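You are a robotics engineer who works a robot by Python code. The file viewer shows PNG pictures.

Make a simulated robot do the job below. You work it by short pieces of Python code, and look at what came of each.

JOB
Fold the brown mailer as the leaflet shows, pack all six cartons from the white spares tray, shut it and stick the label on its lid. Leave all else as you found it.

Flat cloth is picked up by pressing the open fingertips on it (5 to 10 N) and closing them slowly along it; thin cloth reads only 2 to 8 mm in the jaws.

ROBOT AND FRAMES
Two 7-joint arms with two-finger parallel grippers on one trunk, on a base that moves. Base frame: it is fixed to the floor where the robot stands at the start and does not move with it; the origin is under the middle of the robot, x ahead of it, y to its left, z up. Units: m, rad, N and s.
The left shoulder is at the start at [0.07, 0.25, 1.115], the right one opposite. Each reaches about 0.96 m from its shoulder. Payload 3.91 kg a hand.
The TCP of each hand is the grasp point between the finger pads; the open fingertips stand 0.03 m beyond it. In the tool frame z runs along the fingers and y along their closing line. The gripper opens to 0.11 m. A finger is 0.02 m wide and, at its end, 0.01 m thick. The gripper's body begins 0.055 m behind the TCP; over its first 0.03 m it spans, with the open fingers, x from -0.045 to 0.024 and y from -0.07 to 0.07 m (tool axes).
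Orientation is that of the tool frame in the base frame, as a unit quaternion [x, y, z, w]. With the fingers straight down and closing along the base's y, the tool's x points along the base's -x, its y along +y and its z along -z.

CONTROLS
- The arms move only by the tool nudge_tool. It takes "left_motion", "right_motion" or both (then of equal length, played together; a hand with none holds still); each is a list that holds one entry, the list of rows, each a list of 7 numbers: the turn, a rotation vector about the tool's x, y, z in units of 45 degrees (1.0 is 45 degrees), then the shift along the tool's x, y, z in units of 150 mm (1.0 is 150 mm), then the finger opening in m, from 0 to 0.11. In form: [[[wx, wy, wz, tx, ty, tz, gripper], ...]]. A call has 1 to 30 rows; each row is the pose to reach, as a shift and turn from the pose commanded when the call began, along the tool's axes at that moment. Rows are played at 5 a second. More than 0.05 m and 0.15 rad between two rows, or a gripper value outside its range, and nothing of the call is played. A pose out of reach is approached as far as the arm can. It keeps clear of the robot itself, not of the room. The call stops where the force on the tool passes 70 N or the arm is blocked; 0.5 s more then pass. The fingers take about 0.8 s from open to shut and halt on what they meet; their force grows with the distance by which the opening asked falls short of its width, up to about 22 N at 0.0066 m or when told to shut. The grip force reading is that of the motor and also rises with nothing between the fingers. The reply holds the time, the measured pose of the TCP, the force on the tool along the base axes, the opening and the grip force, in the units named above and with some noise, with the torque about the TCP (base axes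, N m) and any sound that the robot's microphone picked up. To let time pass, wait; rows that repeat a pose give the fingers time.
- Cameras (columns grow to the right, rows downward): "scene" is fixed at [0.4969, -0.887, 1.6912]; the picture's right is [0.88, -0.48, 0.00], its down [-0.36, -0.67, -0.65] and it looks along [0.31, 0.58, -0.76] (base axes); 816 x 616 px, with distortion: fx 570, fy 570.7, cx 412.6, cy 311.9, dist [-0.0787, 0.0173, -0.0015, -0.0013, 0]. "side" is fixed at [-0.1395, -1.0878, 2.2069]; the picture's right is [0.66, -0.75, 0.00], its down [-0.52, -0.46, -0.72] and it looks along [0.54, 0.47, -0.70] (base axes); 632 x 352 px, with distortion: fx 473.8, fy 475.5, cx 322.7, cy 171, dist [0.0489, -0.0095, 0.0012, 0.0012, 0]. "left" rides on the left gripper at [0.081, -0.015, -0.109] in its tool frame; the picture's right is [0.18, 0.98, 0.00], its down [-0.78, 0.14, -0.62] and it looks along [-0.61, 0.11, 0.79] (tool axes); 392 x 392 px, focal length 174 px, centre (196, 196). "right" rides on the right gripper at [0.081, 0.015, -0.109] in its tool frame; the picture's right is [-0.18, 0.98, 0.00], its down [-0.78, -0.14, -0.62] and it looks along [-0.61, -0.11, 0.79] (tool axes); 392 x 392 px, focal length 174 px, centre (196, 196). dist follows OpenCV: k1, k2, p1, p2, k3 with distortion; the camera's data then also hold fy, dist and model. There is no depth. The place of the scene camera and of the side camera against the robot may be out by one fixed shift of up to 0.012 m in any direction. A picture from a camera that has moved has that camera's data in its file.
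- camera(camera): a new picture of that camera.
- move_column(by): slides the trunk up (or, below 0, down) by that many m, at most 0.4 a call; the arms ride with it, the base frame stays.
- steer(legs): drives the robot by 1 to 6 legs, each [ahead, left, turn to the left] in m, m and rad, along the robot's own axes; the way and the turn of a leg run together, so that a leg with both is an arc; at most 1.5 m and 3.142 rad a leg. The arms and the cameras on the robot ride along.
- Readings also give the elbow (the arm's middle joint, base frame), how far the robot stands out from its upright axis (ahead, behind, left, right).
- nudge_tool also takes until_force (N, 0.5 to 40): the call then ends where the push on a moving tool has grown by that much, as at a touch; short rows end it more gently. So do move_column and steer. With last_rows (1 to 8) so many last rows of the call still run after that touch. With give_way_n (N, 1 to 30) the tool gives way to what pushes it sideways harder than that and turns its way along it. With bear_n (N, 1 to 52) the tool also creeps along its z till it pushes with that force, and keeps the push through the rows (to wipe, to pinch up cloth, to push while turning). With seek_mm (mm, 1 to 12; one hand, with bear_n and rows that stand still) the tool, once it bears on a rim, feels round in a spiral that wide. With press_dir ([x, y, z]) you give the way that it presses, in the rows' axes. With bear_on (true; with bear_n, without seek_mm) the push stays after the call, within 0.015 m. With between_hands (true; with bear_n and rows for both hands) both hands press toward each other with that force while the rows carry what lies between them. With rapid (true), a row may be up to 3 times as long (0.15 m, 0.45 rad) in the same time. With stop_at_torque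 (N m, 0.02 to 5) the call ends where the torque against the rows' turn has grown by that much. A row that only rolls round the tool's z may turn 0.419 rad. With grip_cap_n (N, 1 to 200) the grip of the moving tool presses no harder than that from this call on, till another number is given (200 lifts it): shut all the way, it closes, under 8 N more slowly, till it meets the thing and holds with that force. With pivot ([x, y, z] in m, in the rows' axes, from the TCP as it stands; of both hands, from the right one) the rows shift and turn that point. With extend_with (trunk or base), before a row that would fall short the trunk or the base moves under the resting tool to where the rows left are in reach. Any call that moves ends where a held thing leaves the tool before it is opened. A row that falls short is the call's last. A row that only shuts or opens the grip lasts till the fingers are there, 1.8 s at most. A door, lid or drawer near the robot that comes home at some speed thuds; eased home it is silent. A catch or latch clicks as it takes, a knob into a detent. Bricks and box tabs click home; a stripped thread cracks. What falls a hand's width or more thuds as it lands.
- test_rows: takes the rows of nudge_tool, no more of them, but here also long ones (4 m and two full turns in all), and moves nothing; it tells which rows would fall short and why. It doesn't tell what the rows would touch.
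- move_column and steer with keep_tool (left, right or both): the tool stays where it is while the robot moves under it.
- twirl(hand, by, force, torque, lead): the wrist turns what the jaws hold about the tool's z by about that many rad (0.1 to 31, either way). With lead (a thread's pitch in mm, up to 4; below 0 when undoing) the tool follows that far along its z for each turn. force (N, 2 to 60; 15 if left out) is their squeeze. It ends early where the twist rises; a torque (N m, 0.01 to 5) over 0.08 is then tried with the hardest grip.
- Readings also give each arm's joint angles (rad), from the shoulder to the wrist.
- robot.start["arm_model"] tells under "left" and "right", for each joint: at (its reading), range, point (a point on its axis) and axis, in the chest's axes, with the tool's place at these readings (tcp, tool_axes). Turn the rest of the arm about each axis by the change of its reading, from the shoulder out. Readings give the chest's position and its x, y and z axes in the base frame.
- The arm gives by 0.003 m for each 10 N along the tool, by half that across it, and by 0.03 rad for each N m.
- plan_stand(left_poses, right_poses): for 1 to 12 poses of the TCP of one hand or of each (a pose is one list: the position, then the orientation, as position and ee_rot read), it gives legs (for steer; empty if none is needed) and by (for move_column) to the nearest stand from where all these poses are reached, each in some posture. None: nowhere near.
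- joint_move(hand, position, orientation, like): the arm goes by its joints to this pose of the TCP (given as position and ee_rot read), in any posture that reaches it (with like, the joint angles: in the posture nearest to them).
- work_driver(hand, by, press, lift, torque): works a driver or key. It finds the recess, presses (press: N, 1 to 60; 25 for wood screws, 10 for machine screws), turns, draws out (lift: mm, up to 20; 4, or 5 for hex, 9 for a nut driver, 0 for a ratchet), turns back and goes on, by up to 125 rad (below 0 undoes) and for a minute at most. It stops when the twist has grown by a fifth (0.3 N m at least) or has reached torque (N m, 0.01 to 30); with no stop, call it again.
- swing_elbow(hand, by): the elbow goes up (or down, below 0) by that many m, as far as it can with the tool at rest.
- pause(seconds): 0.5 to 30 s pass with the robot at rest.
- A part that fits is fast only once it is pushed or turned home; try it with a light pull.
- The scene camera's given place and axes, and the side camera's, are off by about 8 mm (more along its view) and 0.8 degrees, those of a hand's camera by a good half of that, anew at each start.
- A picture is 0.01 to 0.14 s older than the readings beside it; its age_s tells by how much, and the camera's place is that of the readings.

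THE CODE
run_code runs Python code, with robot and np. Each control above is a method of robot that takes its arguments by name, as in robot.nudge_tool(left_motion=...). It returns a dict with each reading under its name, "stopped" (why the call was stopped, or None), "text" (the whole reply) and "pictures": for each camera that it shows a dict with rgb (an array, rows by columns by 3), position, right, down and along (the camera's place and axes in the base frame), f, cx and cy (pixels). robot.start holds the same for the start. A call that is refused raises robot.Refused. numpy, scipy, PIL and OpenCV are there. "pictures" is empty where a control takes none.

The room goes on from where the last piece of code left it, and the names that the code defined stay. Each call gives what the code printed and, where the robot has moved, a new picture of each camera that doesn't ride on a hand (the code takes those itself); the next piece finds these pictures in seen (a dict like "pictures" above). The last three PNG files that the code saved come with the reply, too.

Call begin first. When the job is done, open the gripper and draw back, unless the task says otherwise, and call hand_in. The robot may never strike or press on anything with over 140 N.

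Request:
begin()

```text
The code runs in /workdir/runs/start0.
time: 0.0
left_position: [0.5544, 0.2959, 1.0543]
left_ee_rot: [0.0, 1.0, -0.001, -0.001]
left_wrist_force: [-0.7, -0.1, 0.0]
left_torque: [-0.02, 0.0, 0.03]
left_width: 0.1101
left_grasp_force: 0.0
left_joint angles: [1.436, 0.894, -1.03, 1.838, 1.6, -2.011, 0.929]
left_elbow: [0.334, 0.5509, 1.093]
right_position: [0.4758, -0.1565, 1.0434]
right_ee_rot: [0.0, 1.0, 0.001, -0.001]
right_wrist_force: [0.5, 0.3, 0.4]
right_torque: [0.0, 0.0, 0.01]
right_width: 0.1104
right_grasp_force: 0.1
right_joint angles: [1.422, 0.661, -1.04, 2.066, -1.466, 2.011, -1.745]
right_elbow: [0.3931, -0.4825, 1.078]
trunk travel left (down, up): [-0.55, 0.39]
robot x, y, heading: [0.0017, 0.0045, 0.002]
stands out: [0.611, 0.29, 0.636, 0.564]
chest position: [0.0033, 0.0009, 1.1143]
chest axes: [[1.0, 0.0, -0.0039], [0.0, 1.0, -0.0004], [0.0039, 0.0004, 1.0]]
at 0 s; pictures: scene, side
```

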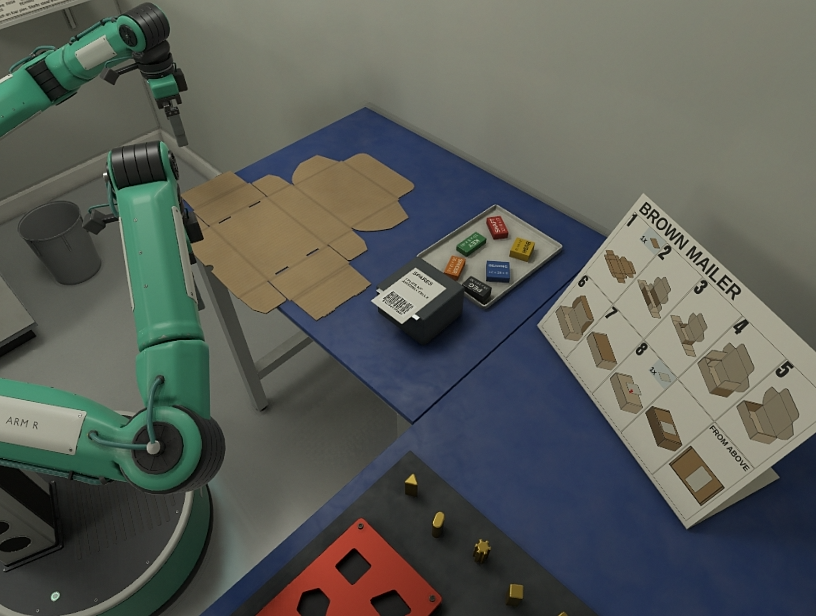

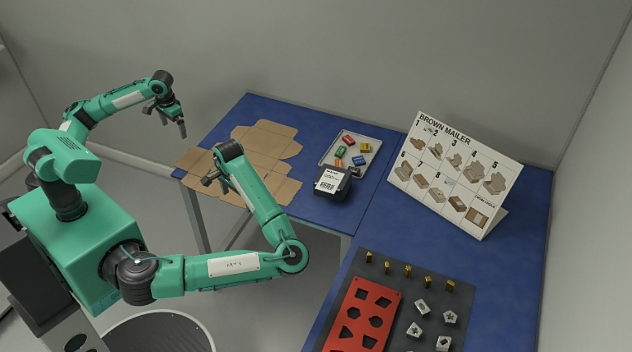

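```python
import cv2, json
from PIL import Image
print(robot.start.keys())
print(robot.start['arm_model'])
def save(name, rgb, s=1, box=None):
    im = Image.fromarray(np.asarray(rgb).astype(np.uint8))
    if box: im = im.crop(box)
    if s!=1: im = im.resize((int(im.width*s), int(im.height*s)), Image.LANCZOS)
    im.save(name)
sc = robot.camera(camera='scene')['pictures']['scene']
print({k:v for k,v in sc.items() if k!='rgb'})
save('a.png', sc['rgb'], 3.5, (520,180,816,540))
L = robot.camera(camera='left')['pictures']['left']
R = robot.camera(camera='right')['pictures']['right']
print({k:v for k,v in L.items() if k!='rgb'})
save('b.png', np.hstack([L['rgb'],R['rgb']]), 2)
save('c.png', sc['rgb'], 3.5, (170,130,580,360))
```

```text
dict_keys(['stopped', 'text', 'time', 'left_position', 'left_ee_rot', 'left_wrist_force', 'left_torque', 'left_width', 'left_grasp_force', 'left_joint angles', 'left_elbow', 'right_position', 'right_ee_rot', 'right_wrist_force', 'right_torque', 'right_width', 'right_grasp_force', 'right_joint angles', 'right_elbow', 'trunk travel left (down, up)', 'robot x, y, heading', 'stands out', 'chest position', 'chest axes', 'pictures', 'arm_model'])
{'left': {'at': [1.43553, 0.89343, -1.02974, 1.83853, 1.60117, -2.01114, 0.92817], 'range': [[-1.15192, 2.96706], [-0.40143, 2.56563], [-2.56563, 2.56563], [0.03491, 2.51327], [-2.86234, 2.86234], [-2.00713, 2.00713], [-3.00197, 3.00197]], 'point': [[0.0657, 0.1739, 0.0007], [0.0657, 0.2495, 0.0007], [0.1402, 0.343, -0.0091], [0.3288, 0.5505, -0.0235], [0.4085, 0.4769, 0.028], [0.5442, 0.2946, 0.136], [0.5445, 0.2947, 0.081]], 'axis': [[0.0, -1.0, -0.0004], [0.1309, -0.0004, 0.9914], [-0.6213, -0.7793, 0.0817], [0.2857, -0.3224, -0.9025], [-0.5393, 0.7244, -0.4295], [-0.8005, -0.5993, -0.0057], [-0.0067,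 -0.0006, 1.0]], 'slides': [False, False, False, False, False, False, False], 'tcp': [0.5454, 0.2947, -0.054], 'tool_axes': [[-1.0, 0.0, -0.0067], [0.0, 1.0, 0.0006], [0.0067, 0.0006, -1.0]]}, 'right': {'at': [1.42175, 0.662, -1.04057, 2.06734, -1.46573, 2.01079, -1.74498], 'range': [[-1.15192, 2.96706], [-0.40143, 2.56563], [-2.56563, 2.56563], [0.03491, 2.51327], [-2.86234, 2.86234], [-2.00713, 2.00713], [-3.00197, 3.00197]], 'point': [[0.0657, -0.1749, 0.0005], [0.0657, -0.2505, 0.0005], [0.1593, -0.3243, -0.0132], [0.3898, -0.4828, -0.0368], [0.4274, -0.3816, 0.0159], [0.4662, -0.1575, 0.1234], [0.4666, -0.1574, 0.0684]], 'axis': [[0.0, -1.0, -0.0004], [-0.1446, 0.0004, -0.9895], [0.7804, -0.6147, -0.1143], [-0.1829, -0.3993, 0.8984], [0.1539, 0.8909, 0.4273], [-0.9848, 0.1734, -0.0067], [0.0068, 0.0003, -1.0]], 'slides': [False, False, False, False, False, False, False], 'tcp': [0.4675, -0.1574, -0.0666], 'tool_axes': [[-1.0, 0.0002, -0.0068], [0.0002, 1.0, 0.0003], [0.0068, 0.0003, -1.0]]}}
{'position': array([ 0.4969, -0.887 ,  1.6912]), 'right': array([ 0.8794, -0.476 ,  0.    ]), 'down': array([-0.36  , -0.6651, -0.6542]), 'along': array([ 0.3114,  0.5753, -0.7563]), 'f': 570.0, 'cx': 412.6, 'cy': 311.9, 'fy': 570.7, 'dist': array([-0.0787,  0.0173, -0.0015, -0.0013,  0.    ]), 'model': 'radial', 'age_s': 0.039}
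{'position': array([0.473 , 0.2798, 1.1648]), 'right': array([-1.778e-01,  9.841e-01, -7.000e-04]), 'down': array([0.7768, 0.1408, 0.6139]), 'along': array([ 0.6042,  0.1086, -0.7894]), 'f': 173.6, 'cx': 196.0, 'cy': 196.0, 'age_s': 0.017}
at 0 s; pictures: a.png, b.png, c.png
```

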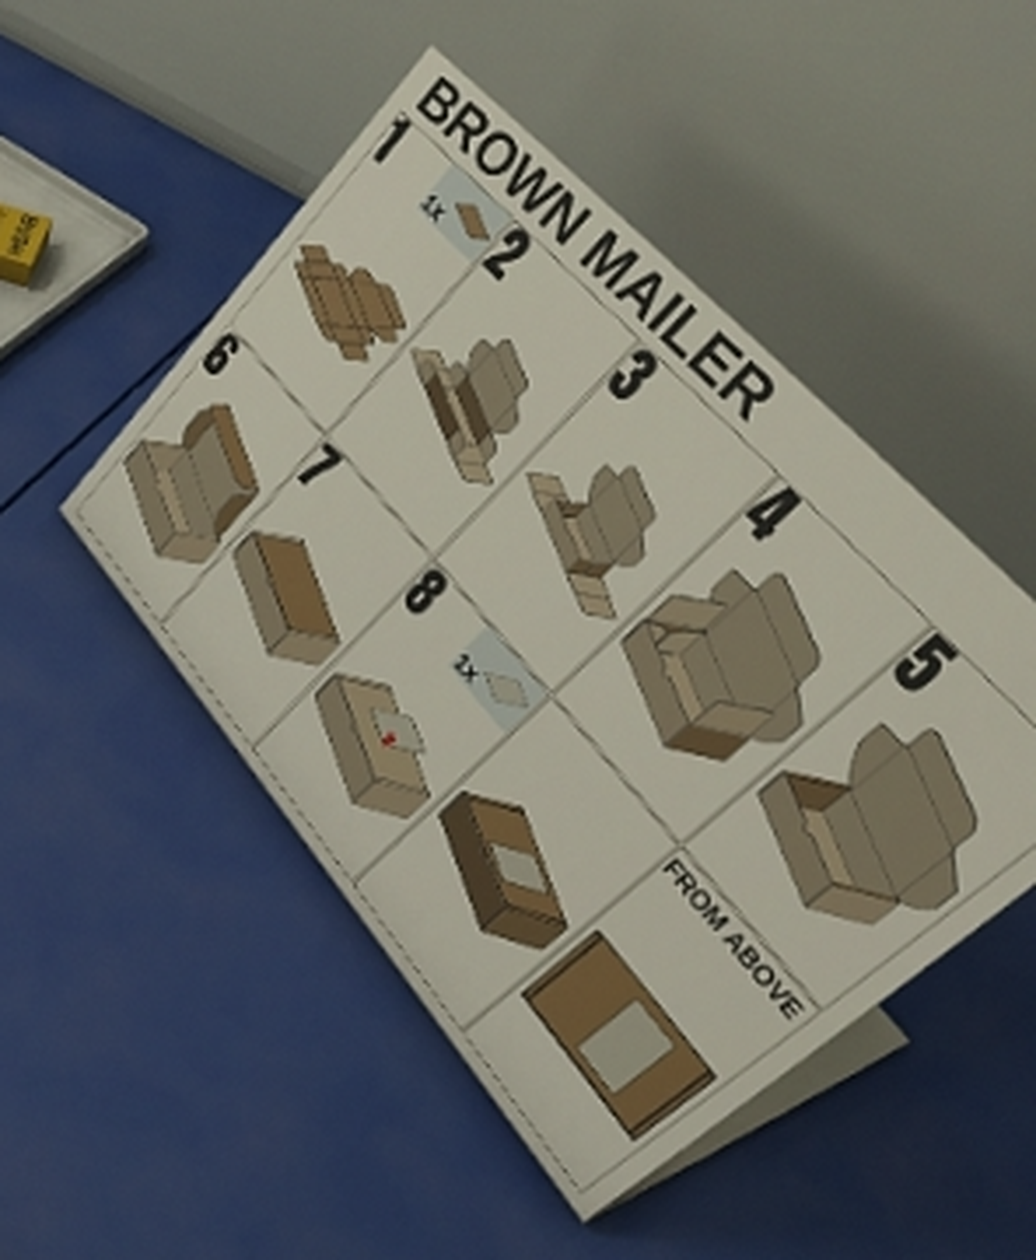

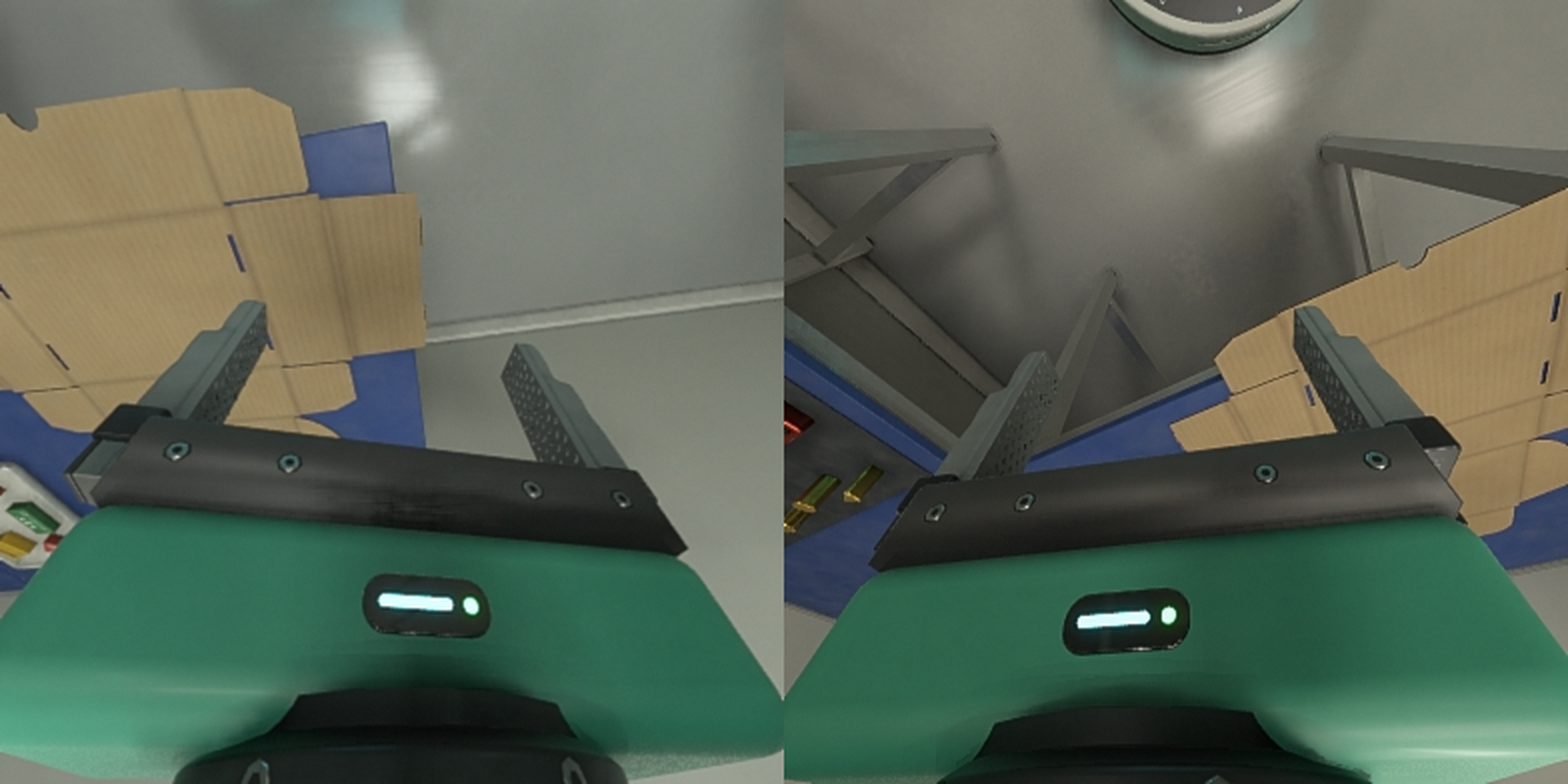

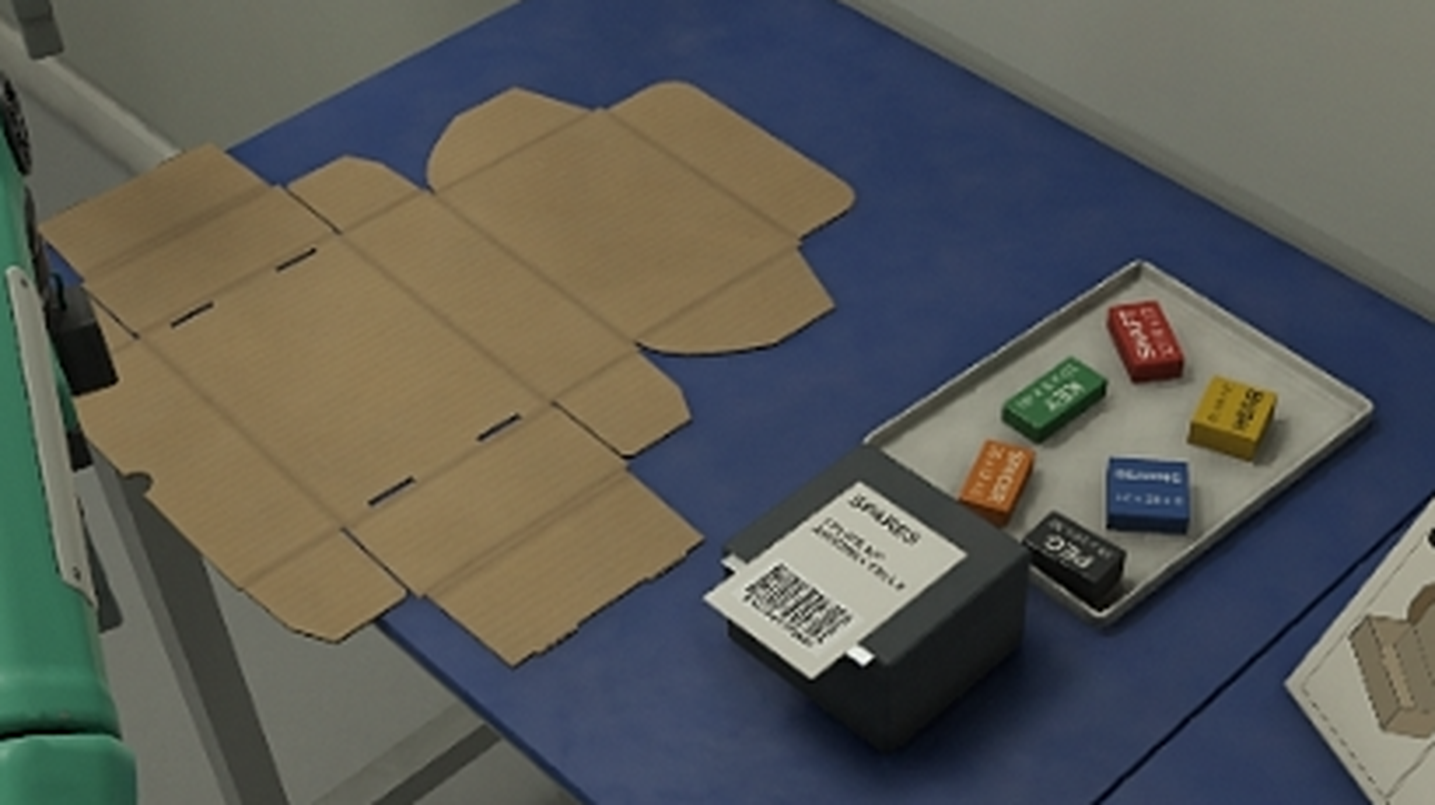

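```python
def avgcam(name, n=6):
    ps=[robot.camera(camera=name)['pictures'][name] for _ in range(n)]
    p=dict(ps[-1]); p['rgb']=np.mean([q['rgb'].astype(float) for q in ps],0)
    return p
sc=avgcam('scene',8); sd=avgcam('side',8)
sc0=sc; sd0=sd
src=np.float32([[520+431/3.5,180+45/3.5],[830,363],[520+585/3.5,180+1222/3.5],[520+60/3.5,180+512/3.5]])
W,H=1800,1200
M=cv2.getPerspectiveTransform(src,np.float32([[0,0],[W,0],[W,H],[0,H]]))
o=cv2.warpPerspective(sc['rgb'].astype(np.float32),M,(W,H),flags=cv2.INTER_CUBIC)
save('a.png',np.clip(o*1.4,0,255))
save('b.png',np.clip(sd['rgb'],0,255),4,(150,70,550,260))
```

```text
at 0 s; pictures: a.png, b.png
```

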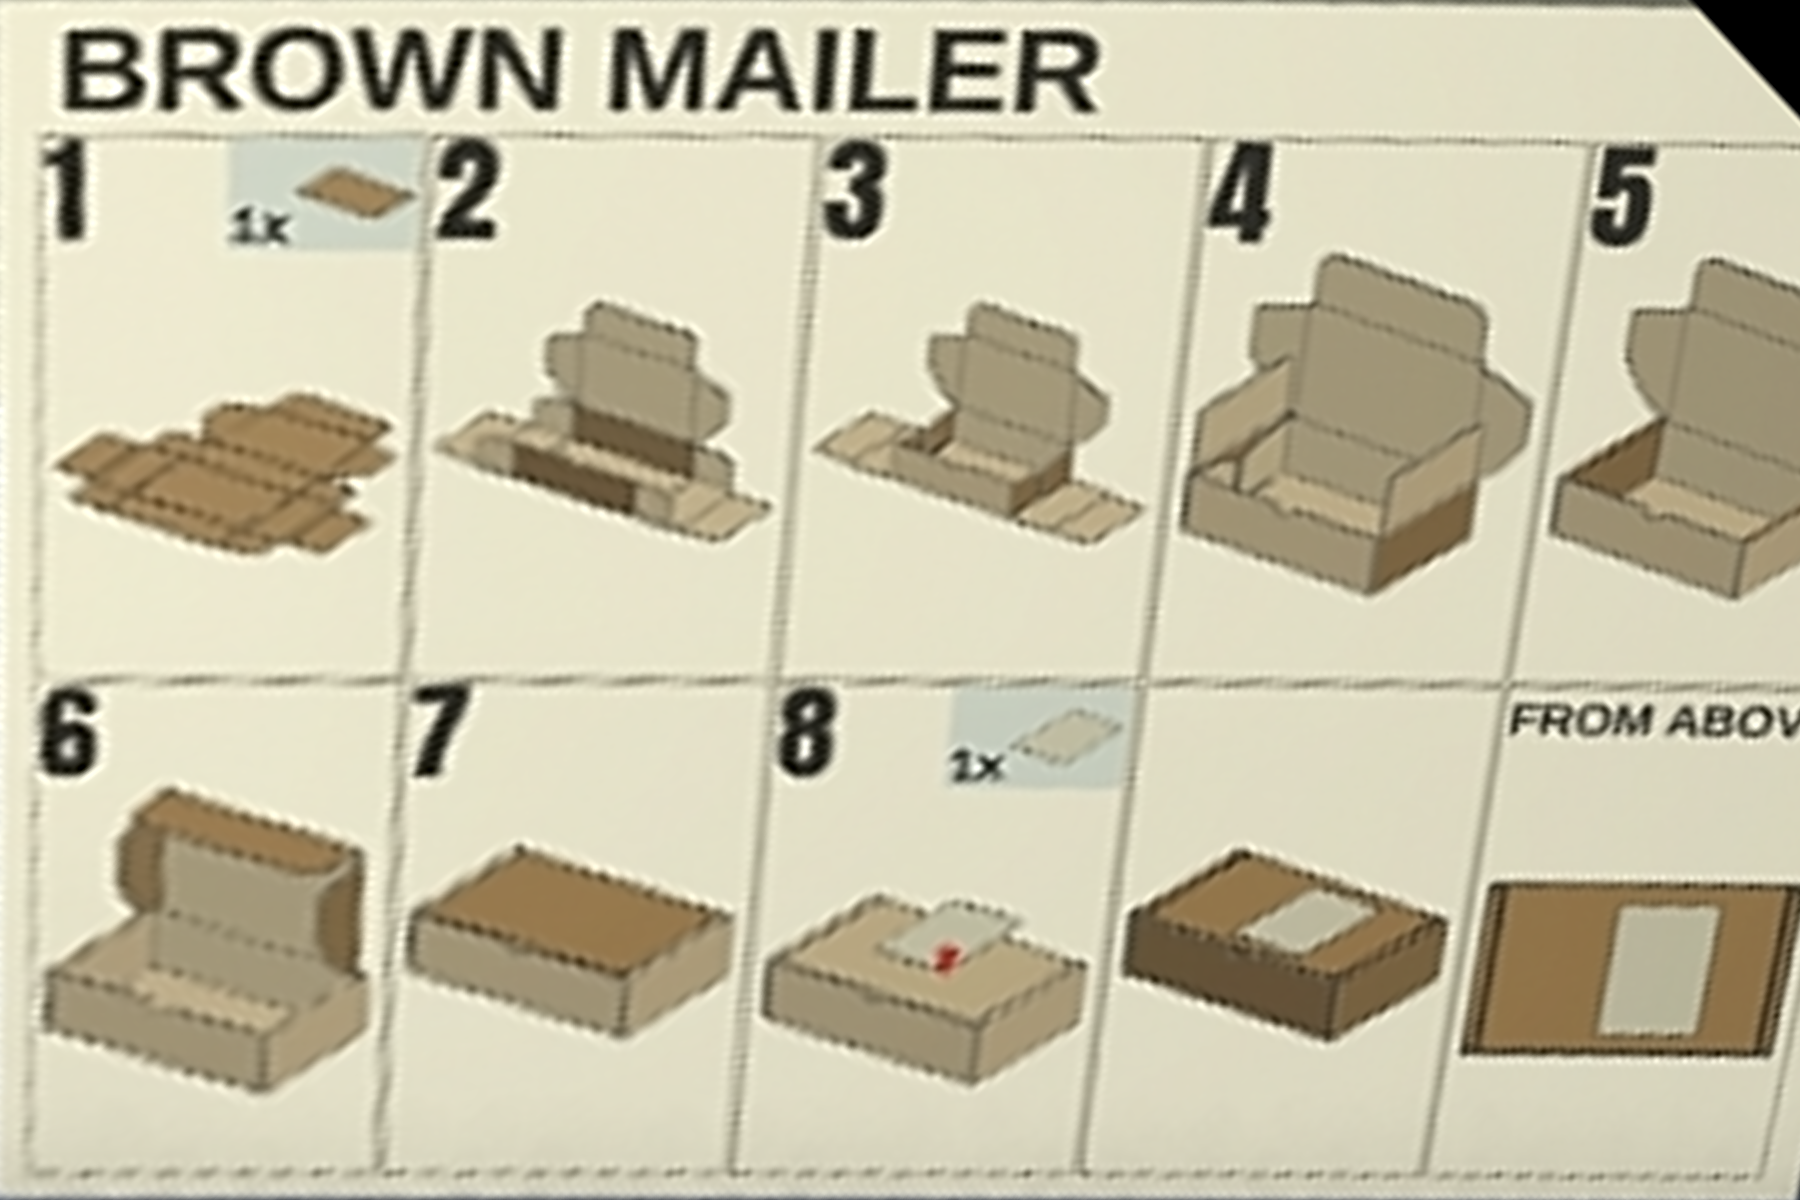

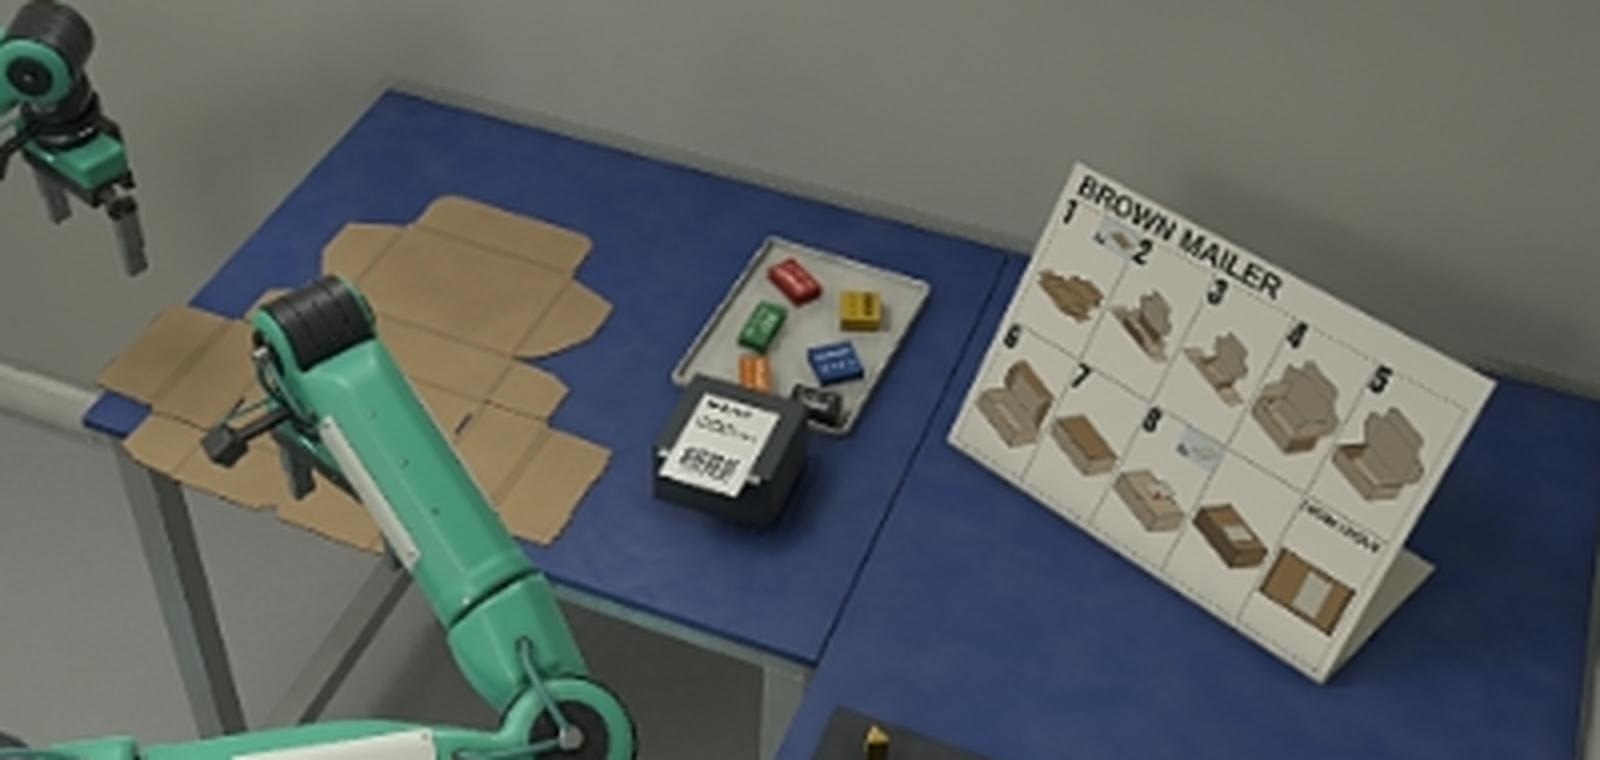

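```python
from scipy.spatial.transform import Rotation as Rot
def ray(c,u,v):
    fy=c.get('fy',c['f'])
    if c.get('dist') is not None:
        K=np.array([[c['f'],0,c['cx']],[0,fy,c['cy']],[0,0,1]])
        x,y=cv2.undistortPoints(np.array([[[u,v]]],float),K,np.array(c['dist'],float))[0,0]
    else:
        x=(u-c['cx'])/c['f']; y=(v-c['cy'])/fy
    d=np.array(c['along'])+x*np.array(c['right'])+y*np.array(c['down'])
    return np.array(c['position']),d/np.linalg.norm(d)
def proj(c,P):
    P=np.asarray(P,float); d=P-np.array(c['position'])
    z=d@np.array(c['along']); x=d@np.array(c['right'])/z; y=d@np.array(c['down'])/z
    if c.get('dist') is not None:
        k1,k2,p1,p2,k3=c['dist']; r2=x*x+y*y; f=1+k1*r2+k2*r2**2+k3*r2**3
        x,y=x*f+2*p1*x*y+p2*(r2+2*x*x), y*f+p1*(r2+2*y*y)+2*p2*x*y
    return np.stack([c['f']*x+c['cx'],c.get('fy',c['f'])*y+c['cy']],-1)
def onz(c,u,v,z):
    o,d=ray(c,u,v); return o+d*(z-o[2])/d[2]
def tri(obs):
    A=np.zeros((3,3));b=np.zeros(3); rs=[]
    for c,u,v in obs:
        o,d=ray(c,u,v); M=np.eye(3)-np.outer(d,d); A+=M; b+=M@o; rs.append((o,d))
    P=np.linalg.solve(A,b)
    return P,[round(float(np.linalg.norm(np.cross(P-o,d))),4) for o,d in rs]
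np.set_printoptions(precision=4,suppress=True,linewidth=160)
cs=lambda x,y:(sc,170+x/3.5,130+y/3.5)
ss=lambda x,y:(sd,150+x/4,70+y/4)
print(tri([cs(40,225),ss(97,382),(L,418/2,194/2)]))
print(tri([cs(210,143),ss(168,307),(L,426/2,346/2)]))
print(tri([cs(514,667),(R,(1170-784)/2,425/2)]))
print(tri([cs(703,538),ss(611,453)]))
print(tri([cs(832,305),ss(611,307)]))
print(tri([cs(137,335),(L,225/2,205/2)]))
print(tri([cs(345,527),(R,(1297-784)/2,372/2)]))
print(tri([cs(815,678),ss(738,497)]))
def topview(c,z,x0,x1,y0,y1,res=0.001,grid=0.05):
    xs=np.arange(x1,x0,-res); ys=np.arange(y1,y0,-res)
    X,Y=np.meshgrid(xs,ys,indexing='ij')
    uv=proj(c,np.stack([X,Y,np.full_like(X,z)],-1)).astype(np.float32)
    o=cv2.remap(np.asarray(c['rgb']).astype(np.float32),uv[...,0]-0.5,uv[...,1]-0.5,cv2.INTER_CUBIC)
    o=np.ascontiguousarray(np.clip(o,0,255).astype(np.uint8))
    if grid:
        for x in np.arange(np.ceil(x0/grid)*grid,x1,grid):
            r=int(round((x1-x)/res)); cv2.line(o,(0,r),(12,r),(255,255,0),1); cv2.putText(o,'%.2f'%x,(14,r+4),0,0.4,(255,255,0),1)
            for y in np.arange(np.ceil(y0/grid)*grid,y1,grid):
                cc=int(round((y1-y)/res)); cv2.drawMarker(o,(cc,r),(255,255,0),cv2.MARKER_CROSS,5,1)
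        for y in np.arange(np.ceil(y0/grid)*grid,y1,grid):
            cc=int(round((y1-y)/res)); cv2.putText(o,'%.2f'%y,(cc-14,12),0,0.4,(255,255,0),1)
    return o
```

```text
(array([0.5199, 0.3059, 0.8691]), [0.0126, 0.0075, 0.0085])
(array([0.6474, 0.3478, 0.8628]), [0.0141, 0.0079, 0.0063])
(array([ 0.6643, -0.1961,  0.8672]), [0.0031, 0.0031])
(array([ 0.7968, -0.1572,  0.8624]), [0.0051, 0.0051])
(array([ 0.9606, -0.0052,  0.8579]), [0.0048, 0.0048])
(array([0.5509, 0.1656, 0.8743]), [0.0074, 0.0074])
(array([ 0.6168, -0.0554,  0.8679]), [0.0051, 0.0051])
(array([ 0.7753, -0.3385,  0.9433]), [0.0042, 0.0042])
at 0 s; pictures: none, as the robot has not moved
```

```python
save('a.png',topview(sc,0.866,0.4,1.3,-0.6,0.5,res=0.0008))
```

```text
at 0 s; pictures: a.png
```

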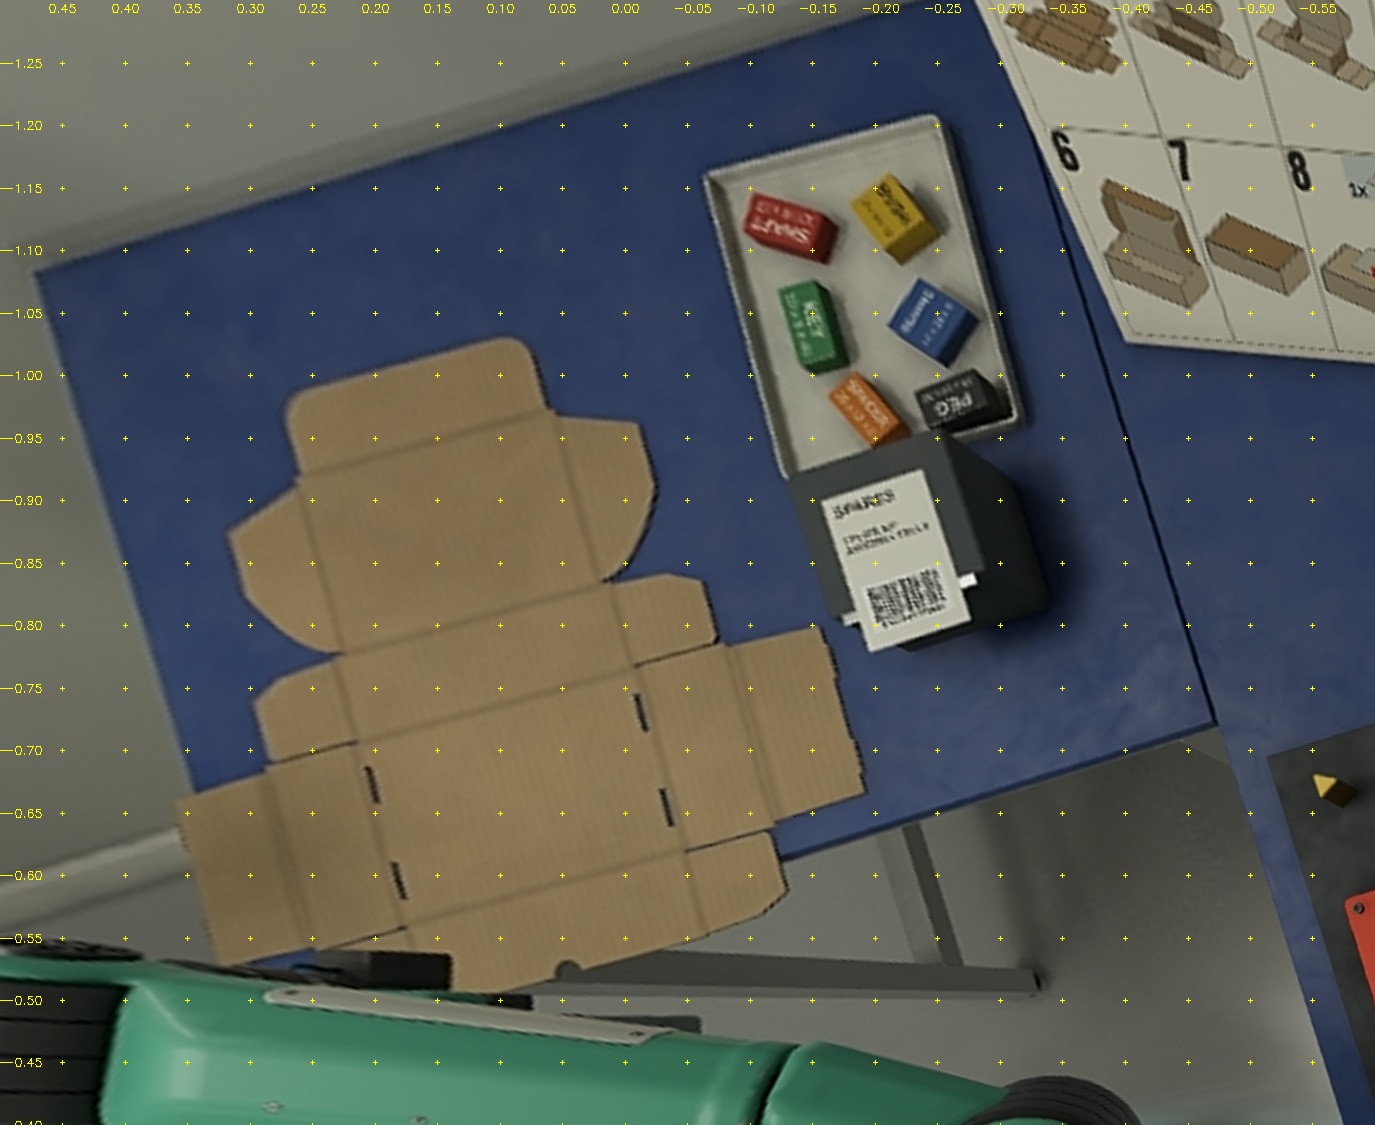

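```python
r=robot.camera(camera='left'); print(r.keys()); print(r['text'])
for i in range(4):
    r=robot.pause(seconds=0.5); print(r['left_position'],r['left_ee_rot'],r['left_wrist_force'],r['robot x, y, heading'],r['chest position'])
print(r['text'])
print([m for m in dir(robot) if not m.startswith('_')])
```

```text
dict_keys(['stopped', 'text', 'taken', 'pictures'])
taken
[0.5542, 0.2959, 1.0542] [0.0, 1.0, -0.001, -0.001] [0.1, -0.4, -0.8] [0.0017, 0.0045, 0.002] [0.0033, 0.0009, 1.1143]
[0.5542, 0.296, 1.0542] [0.0, 1.0, -0.001, -0.001] [1.3, -0.4, 0.2] [0.0017, 0.0045, 0.002] [0.0033, 0.0009, 1.1143]
[0.5542, 0.296, 1.0542] [0.0, 1.0, -0.001, -0.001] [-0.1, 0.5, 0.1] [0.0017, 0.0045, 0.002] [0.0033, 0.0009, 1.1143]
[0.5542, 0.296, 1.0542] [0.0, 1.0, -0.001, -0.001] [0.0, -0.1, 0.1] [0.0017, 0.0045, 0.002] [0.0033, 0.0009, 1.1143]
time: 2.0
left_position: [0.5542, 0.296, 1.0542]
left_ee_rot: [0.0, 1.0, -0.001, -0.001]
left_wrist_force: [0.0, -0.1, 0.1]
left_mean force: [0.05, -0.01, 0.31]
left_torque: [0.01, -0.01, -0.04]
left_width: 0.1101
left_grasp_force: 0.0
left_joint angles: [1.435, 0.894, -1.03, 1.838, 1.602, -2.012, 0.929]
left_elbow: [0.334, 0.5509, 1.093]
right_position: [0.4756, -0.1564, 1.0436]
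right_ee_rot: [0.0, 1.0, 0.0, -0.001]
right_wrist_force: [0.1, 0.9, -0.3]
right_mean force: [0.16, -0.26, -0.01]
right_torque: [0.01, 0.0, -0.01]
right_width: 0.1104
right_grasp_force: 0.0
right_joint angles: [1.422, 0.661, -1.04, 2.066, -1.464, 2.012, -1.744]
right_elbow: [0.3931, -0.4825, 1.078]
trunk travel left (down, up): [-0.55, 0.39]
robot x, y, heading: [0.0017, 0.0045, 0.002]
stands out: [0.611, 0.29, 0.636, 0.564]
chest position: [0.0033, 0.0009, 1.1143]
chest axes: [[1.0, 0.0, -0.0039], [0.0, 1.0, -0.0004], [0.0039, 0.0004, 1.0]]
['Refused', 'start']
at 2 s; pictures: scene, side
```

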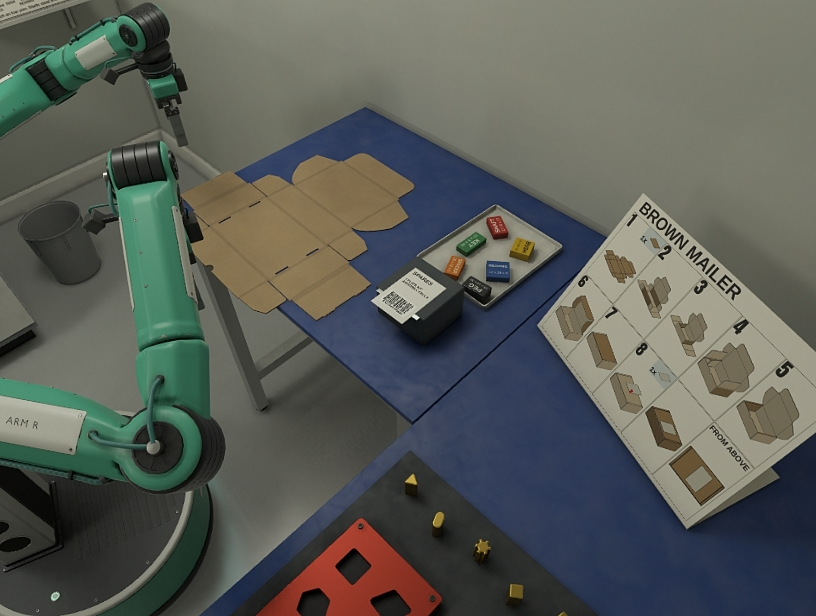

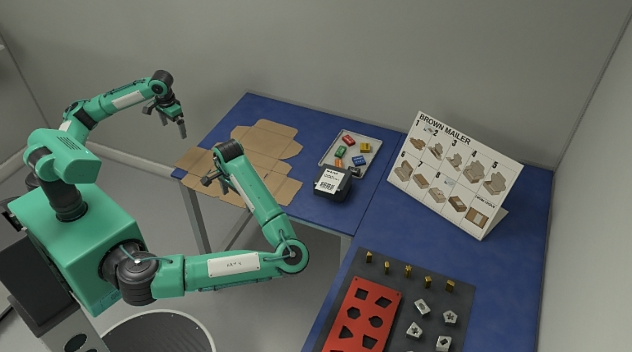

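```python
lib = r'''
import numpy as np, cv2
from scipy.spatial.transform import Rotation as Rot, Slerp
A_T=np.radians(17.0)
RT=Rot.from_euler('z',A_T).as_matrix()   # T frame -> base frame
def toT(p): return RT.T@np.asarray(p,float)
def toW(p): return RT@np.asarray(p,float)
def camT(c):
    d=dict(c)
    for k in ('position','right','down','along'): d[k]=toT(c[k])
    return d
ST={'last':None}
CMD={}
def upd(r):
    if 'left_position' in r: ST['last']=r
    return r
def meas(h,r=None):
    r=r or ST['last']
    return toT(r[h+'_position']), RT.T@Rot.from_quat(r[h+'_ee_rot']).as_matrix()
def force(h,r=None):
    r=r or ST['last']
    return toT(r.get(h+'_mean force',r[h+'_wrist_force']))
def sync(h=None):
    for k in ([h] if h else ['left','right']):
        p,R=meas(k); g=CMD[k][2] if k in CMD else min(0.11,ST['last'][k+'_width'])
        CMD[k]=(p,R,g)
def unit(v):
    v=np.asarray(v,float); return v/np.linalg.norm(v)
def ori(z,x=None,y=None):
    z=unit(z)
    if x is not None:
        x=np.asarray(x,float); x=unit(x-z*(x@z)); y=np.cross(z,x)
    else:
        y=np.asarray(y,float); y=unit(y-z*(y@z)); x=np.cross(y,z)
    return np.stack([x,y,z],1)
def rot(ax,deg): return Rot.from_rotvec(unit(ax)*np.radians(deg)).as_matrix()
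DOWN=ori([0,0,-1],x=[-1,0,0])
def ang(Ra,Rb): return np.linalg.norm(Rot.from_matrix(Ra.T@Rb).as_rotvec())
def fill(h,wps):
    p,R,g=CMD[h]; out=[]
    for w in wps:
        w=tuple(w)+(None,)*(3-len(w))
        p=p if w[0] is None else np.asarray(w[0],float); R=R if w[1] is None else w[1]; g=g if w[2] is None else w[2]
        out.append((p,R,g))
    return out
def interp(a,b,n):
    rv=Rot.from_matrix(a[1].T@b[1]).as_rotvec()
    return [(a[0]+(b[0]-a[0])*t, a[1]@Rot.from_rotvec(rv*t).as_matrix(), a[2]+(b[2]-a[2])*t) for t in np.arange(1,n+1)/n]
def torow(c,w):
    return [float(x) for x in np.r_[Rot.from_matrix(c[1].T@w[1]).as_rotvec()/(np.pi/4), c[1].T@(w[0]-c[0])/0.15, np.clip(w[2],0,0.11)]]
def show(hs=('left','right')):
    r=ST['last']
    for h in hs:
        p,R=meas(h); c=CMD[h]
        print(h[0],'p',np.round(p,4),'err mm',np.round((p-c[0])*1e3,1),'deg %.1f'%np.degrees(ang(R,c[1])),'F',np.round(force(h),1),'w %.4f'%r[h+'_width'],'gf',r[h+'_grasp_force'])
def extra(r):
    out=[]
    for l in r['text'].split('\n'):
        if not l.startswith(('time','left_','right_','trunk travel','robot x','stands out','chest ')) and l.strip(): out.append(l)
    return out
def go(left=None,right=None,step=0.03,astep=0.12,hold=0,quiet=False,**kw):
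    paths={h:fill(h,w) for h,w in (('left',left),('right',right)) if w is not None}
    n=max(len(w) for w in paths.values())
    for h in paths: paths[h]+= [paths[h][-1]]*(n-len(paths[h]))
    dense={h:[] for h in paths}; prev={h:CMD[h] for h in paths}
    for i in range(n):
        k=1
        for h in paths:
            a,b=prev[h],paths[h][i]
            k=max(k,int(np.ceil(np.linalg.norm(b[0]-a[0])/step-1e-6)),int(np.ceil(ang(a[1],b[1])/astep-1e-6)))
        for h in paths:
            dense[h]+=interp(prev[h],paths[h][i],k); prev[h]=paths[h][i]
    for h in paths: dense[h]+=[dense[h][-1]]*hold
    N=len(next(iter(dense.values())))
    for s in range(0,N,30):
        args={h+'_motion':[[torow(CMD[h],w) for w in dense[h][s:s+30]]] for h in paths}
        r=upd(robot.nudge_tool(**args,**kw))
        for h in paths: CMD[h]=dense[h][s:s+30][-1]
        ex=extra(r)
        if ex: print('  >>',ex)
        if r['stopped'] or any(k in kw for k in ('bear_n','give_way_n')):
            if r['stopped']: print('  STOPPED',r['stopped'])
            for h in paths: sync(h)
            if r['stopped']: break
    if not quiet: show(list(paths))
    return r
def test(h,wps):
    w=fill(h,wps); r=robot.test_rows(**{h+'_motion':[[torow(CMD[h],x) for x in w]]}); return r['text']
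def wait(s=0.5,quiet=False):
    r=upd(robot.pause(seconds=s)); ex=extra(r)
    if ex: print('  >>',ex)
    if not quiet: show()
    return r
def jmove(h,p,R,like=None):
    kw={} if like is None else {'like':[float(x) for x in like]}
    r=upd(robot.joint_move(hand=h,position=[float(x) for x in toW(p)],orientation=[float(x) for x in Rot.from_matrix(RT@R).as_quat()],**kw))
    ex=extra(r)
    if ex: print('  >>',ex)
    CMD[h]=(np.asarray(p,float),R,CMD[h][2])
    if r['stopped']: print('STOPPED',r['stopped']); sync(h)
    show([h]); return r
def cam(name,n=1):
    ps=[robot.camera(camera=name)['pictures'][name] for _ in range(n)]
    p=dict(ps[-1]); p['rgb']=np.mean([q['rgb'].astype(float) for q in ps],0)
    return camT(p)
def joints():
    r=ST['last']
    for h in ('left','right'): print(h[0],'q',r[h+'_joint angles'],'elbow',np.round(toT(r[h+'_elbow']),3))
    print('chest',np.round(toT(r['chest position']),3),'base',np.round(toT(list(r['robot x, y, heading'][:2])+[0])[:2],3),'head %.1f'%(np.degrees(r['robot x, y, heading'][2]-A_T)))
'''
open('lib.py','w').write(lib); exec(lib)
upd(robot.pause(seconds=0.5)); sync()
r=upd(robot.move_column(by=0.12)); print(extra(r))
r=upd(robot.steer(legs=[[0.09,-0.096,0],[0,0,0.295]])); print(extra(r), r['stopped'])
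sync(); show(); joints()
```

```text
[]
[] None
l p [0.6104 0.175  1.1751] err mm [0. 0. 0.] deg 0.0 F [-0.4 -0.2  0.6] w 0.1101 gf 0.2
r p [ 0.5307 -0.2773  1.164 ] err mm [0. 0. 0.] deg 0.0 F [-0.5  0.5 -0.6] w 0.1104 gf 0.1
l q [1.433, 0.892, -1.026, 1.838, 1.602, -2.014, 0.929] elbow [0.391 0.433 1.207]
r q [1.422, 0.661, -1.04, 2.066, -1.464, 2.012, -1.744] elbow [ 0.448 -0.603  1.196]
chest [ 0.06  -0.12   1.234] base [ 0.055 -0.119] head -0.2
at 7 s; pictures: scene, side
```

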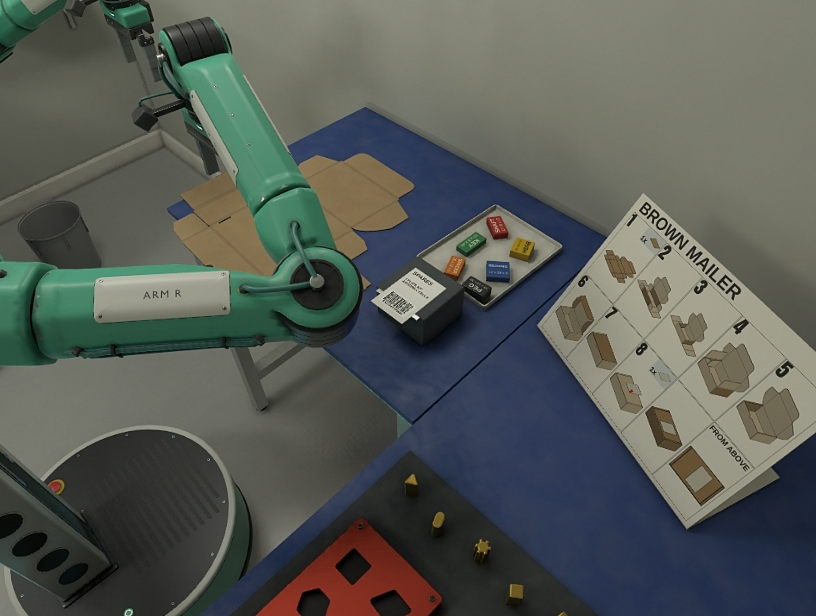

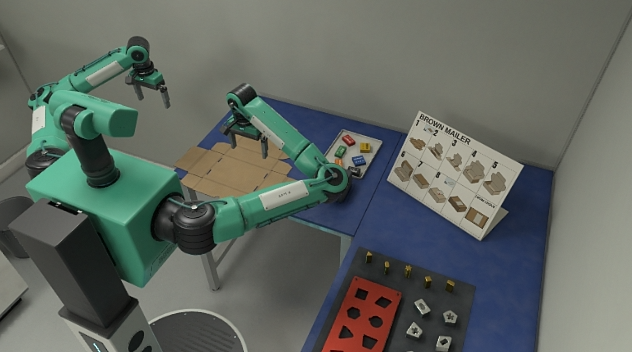

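```python
sc0T=camT(sc0); sd0T=camT(sd0)
go(right=[([0.50,-0.42,1.15],DOWN)])
views={'left':[],'right':[]}
def snap(h,n=3):
    wait(0.5,True); c=cam(h,n); c['tool']=meas(h); c['hand']=h; return c
for p,R in [([0.62,-0.10,1.08],rot([0,1,0],15)@DOWN),([0.58,-0.08,1.00],DOWN),([0.70,-0.02,1.05],rot([0,0,1],-80)@DOWN),([0.80,-0.06,1.05],rot([0,0,1],-150)@DOWN)]:
    print(test('left',[(p,R)])[:200])
    go(left=[(p,R)]); joints()
    views['left'].append(snap('left'))
v=views['left']
save('a.png',np.vstack([np.hstack([v[0]['rgb'],v[1]['rgb']]),np.hstack([v[2]['rgb'],v[3]['rgb']])]),1.8)
```

```text
>> ["right joints allow a turn about the tool's z of: [5.061, -0.873]"]
r p [ 0.499  -0.4214  1.1501] err mm [-1.  -1.4  0.1] deg 0.2 F [-0.9 -0.3  0.7] w 0.1104 gf 0.0
every row is in reach
  >> ["left joints allow a turn about the tool's z of: [4.189, -1.745]"]
l p [ 0.6183 -0.0994  1.0813] err mm [-1.7  0.6  1.3] deg 0.2 F [-0.  -1.  -0.6] w 0.1101 gf 0.1
l q [1.567, 0.323, -1.482, 1.527, 1.808, -1.745, 1.236] elbow [0.511 0.24  1.234]
r q [1.578, 1.138, -1.25, 2.192, -1.377, 1.833, -2.061] elbow [ 0.311 -0.724  1.243]
chest [ 0.059 -0.12   1.234] base [ 0.055 -0.119] head -0.2
every row is in reach
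  >> ["left joints allow a turn about the tool's z of: [4.363, -1.571]"]
l p [ 0.5784 -0.0794  1.0019] err mm [-1.6  0.6  1.9] deg 0.2 F [-0.2 -0.1 -0.1] w 0.1101 gf 0.0
l q [1.499, 0.443, -1.59, 1.848, 1.494, -1.539, 1.407] elbow [0.493 0.283 1.209]
r q [1.58, 1.138, -1.25, 2.19, -1.374, 1.834, -2.063] elbow [ 0.31  -0.725  1.241]
chest [ 0.06  -0.121  1.232] base [ 0.055 -0.119] head -0.2
every row is in reach
  >> ["left joints allow a turn about the tool's z of: [2.618, -3.316]"]
l p [ 0.698  -0.0196  1.0512] err mm [-2.   0.4  1.2] deg 0.3 F [ 0.2 -0.7 -0.3] w 0.1101 gf 0.1
l q [1.545, 0.469, -1.529, 1.52, 1.543, -1.593, -0.342] elbow [0.491 0.294 1.235]
r q [1.529, 1.138, -1.218, 2.197, -1.398, 1.834, -2.061] elbow [ 0.31  -0.723  1.243]
chest [ 0.06  -0.12   1.241] base [ 0.055 -0.119] head -0.2
every row is in reach
  >> ["left joints allow a turn about the tool's z of: [1.047, -4.712]"]
l p [ 0.799  -0.0589  1.0514] err mm [-1.   1.1  1.4] deg 0.3 F [ 0.1 -0.4  0. ] w 0.1101 gf 0.1
l q [1.559, 0.211, -1.534, 1.009, 1.541, -1.587, -1.815] elbow [0.521 0.194 1.238]
r q [1.538, 1.138, -1.223, 2.197, -1.395, 1.834, -2.061] elbow [ 0.308 -0.723  1.242]
chest [ 0.061 -0.12   1.242] base [ 0.055 -0.119] head -0.2
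at 22 s; pictures: scene, side, a.png
```

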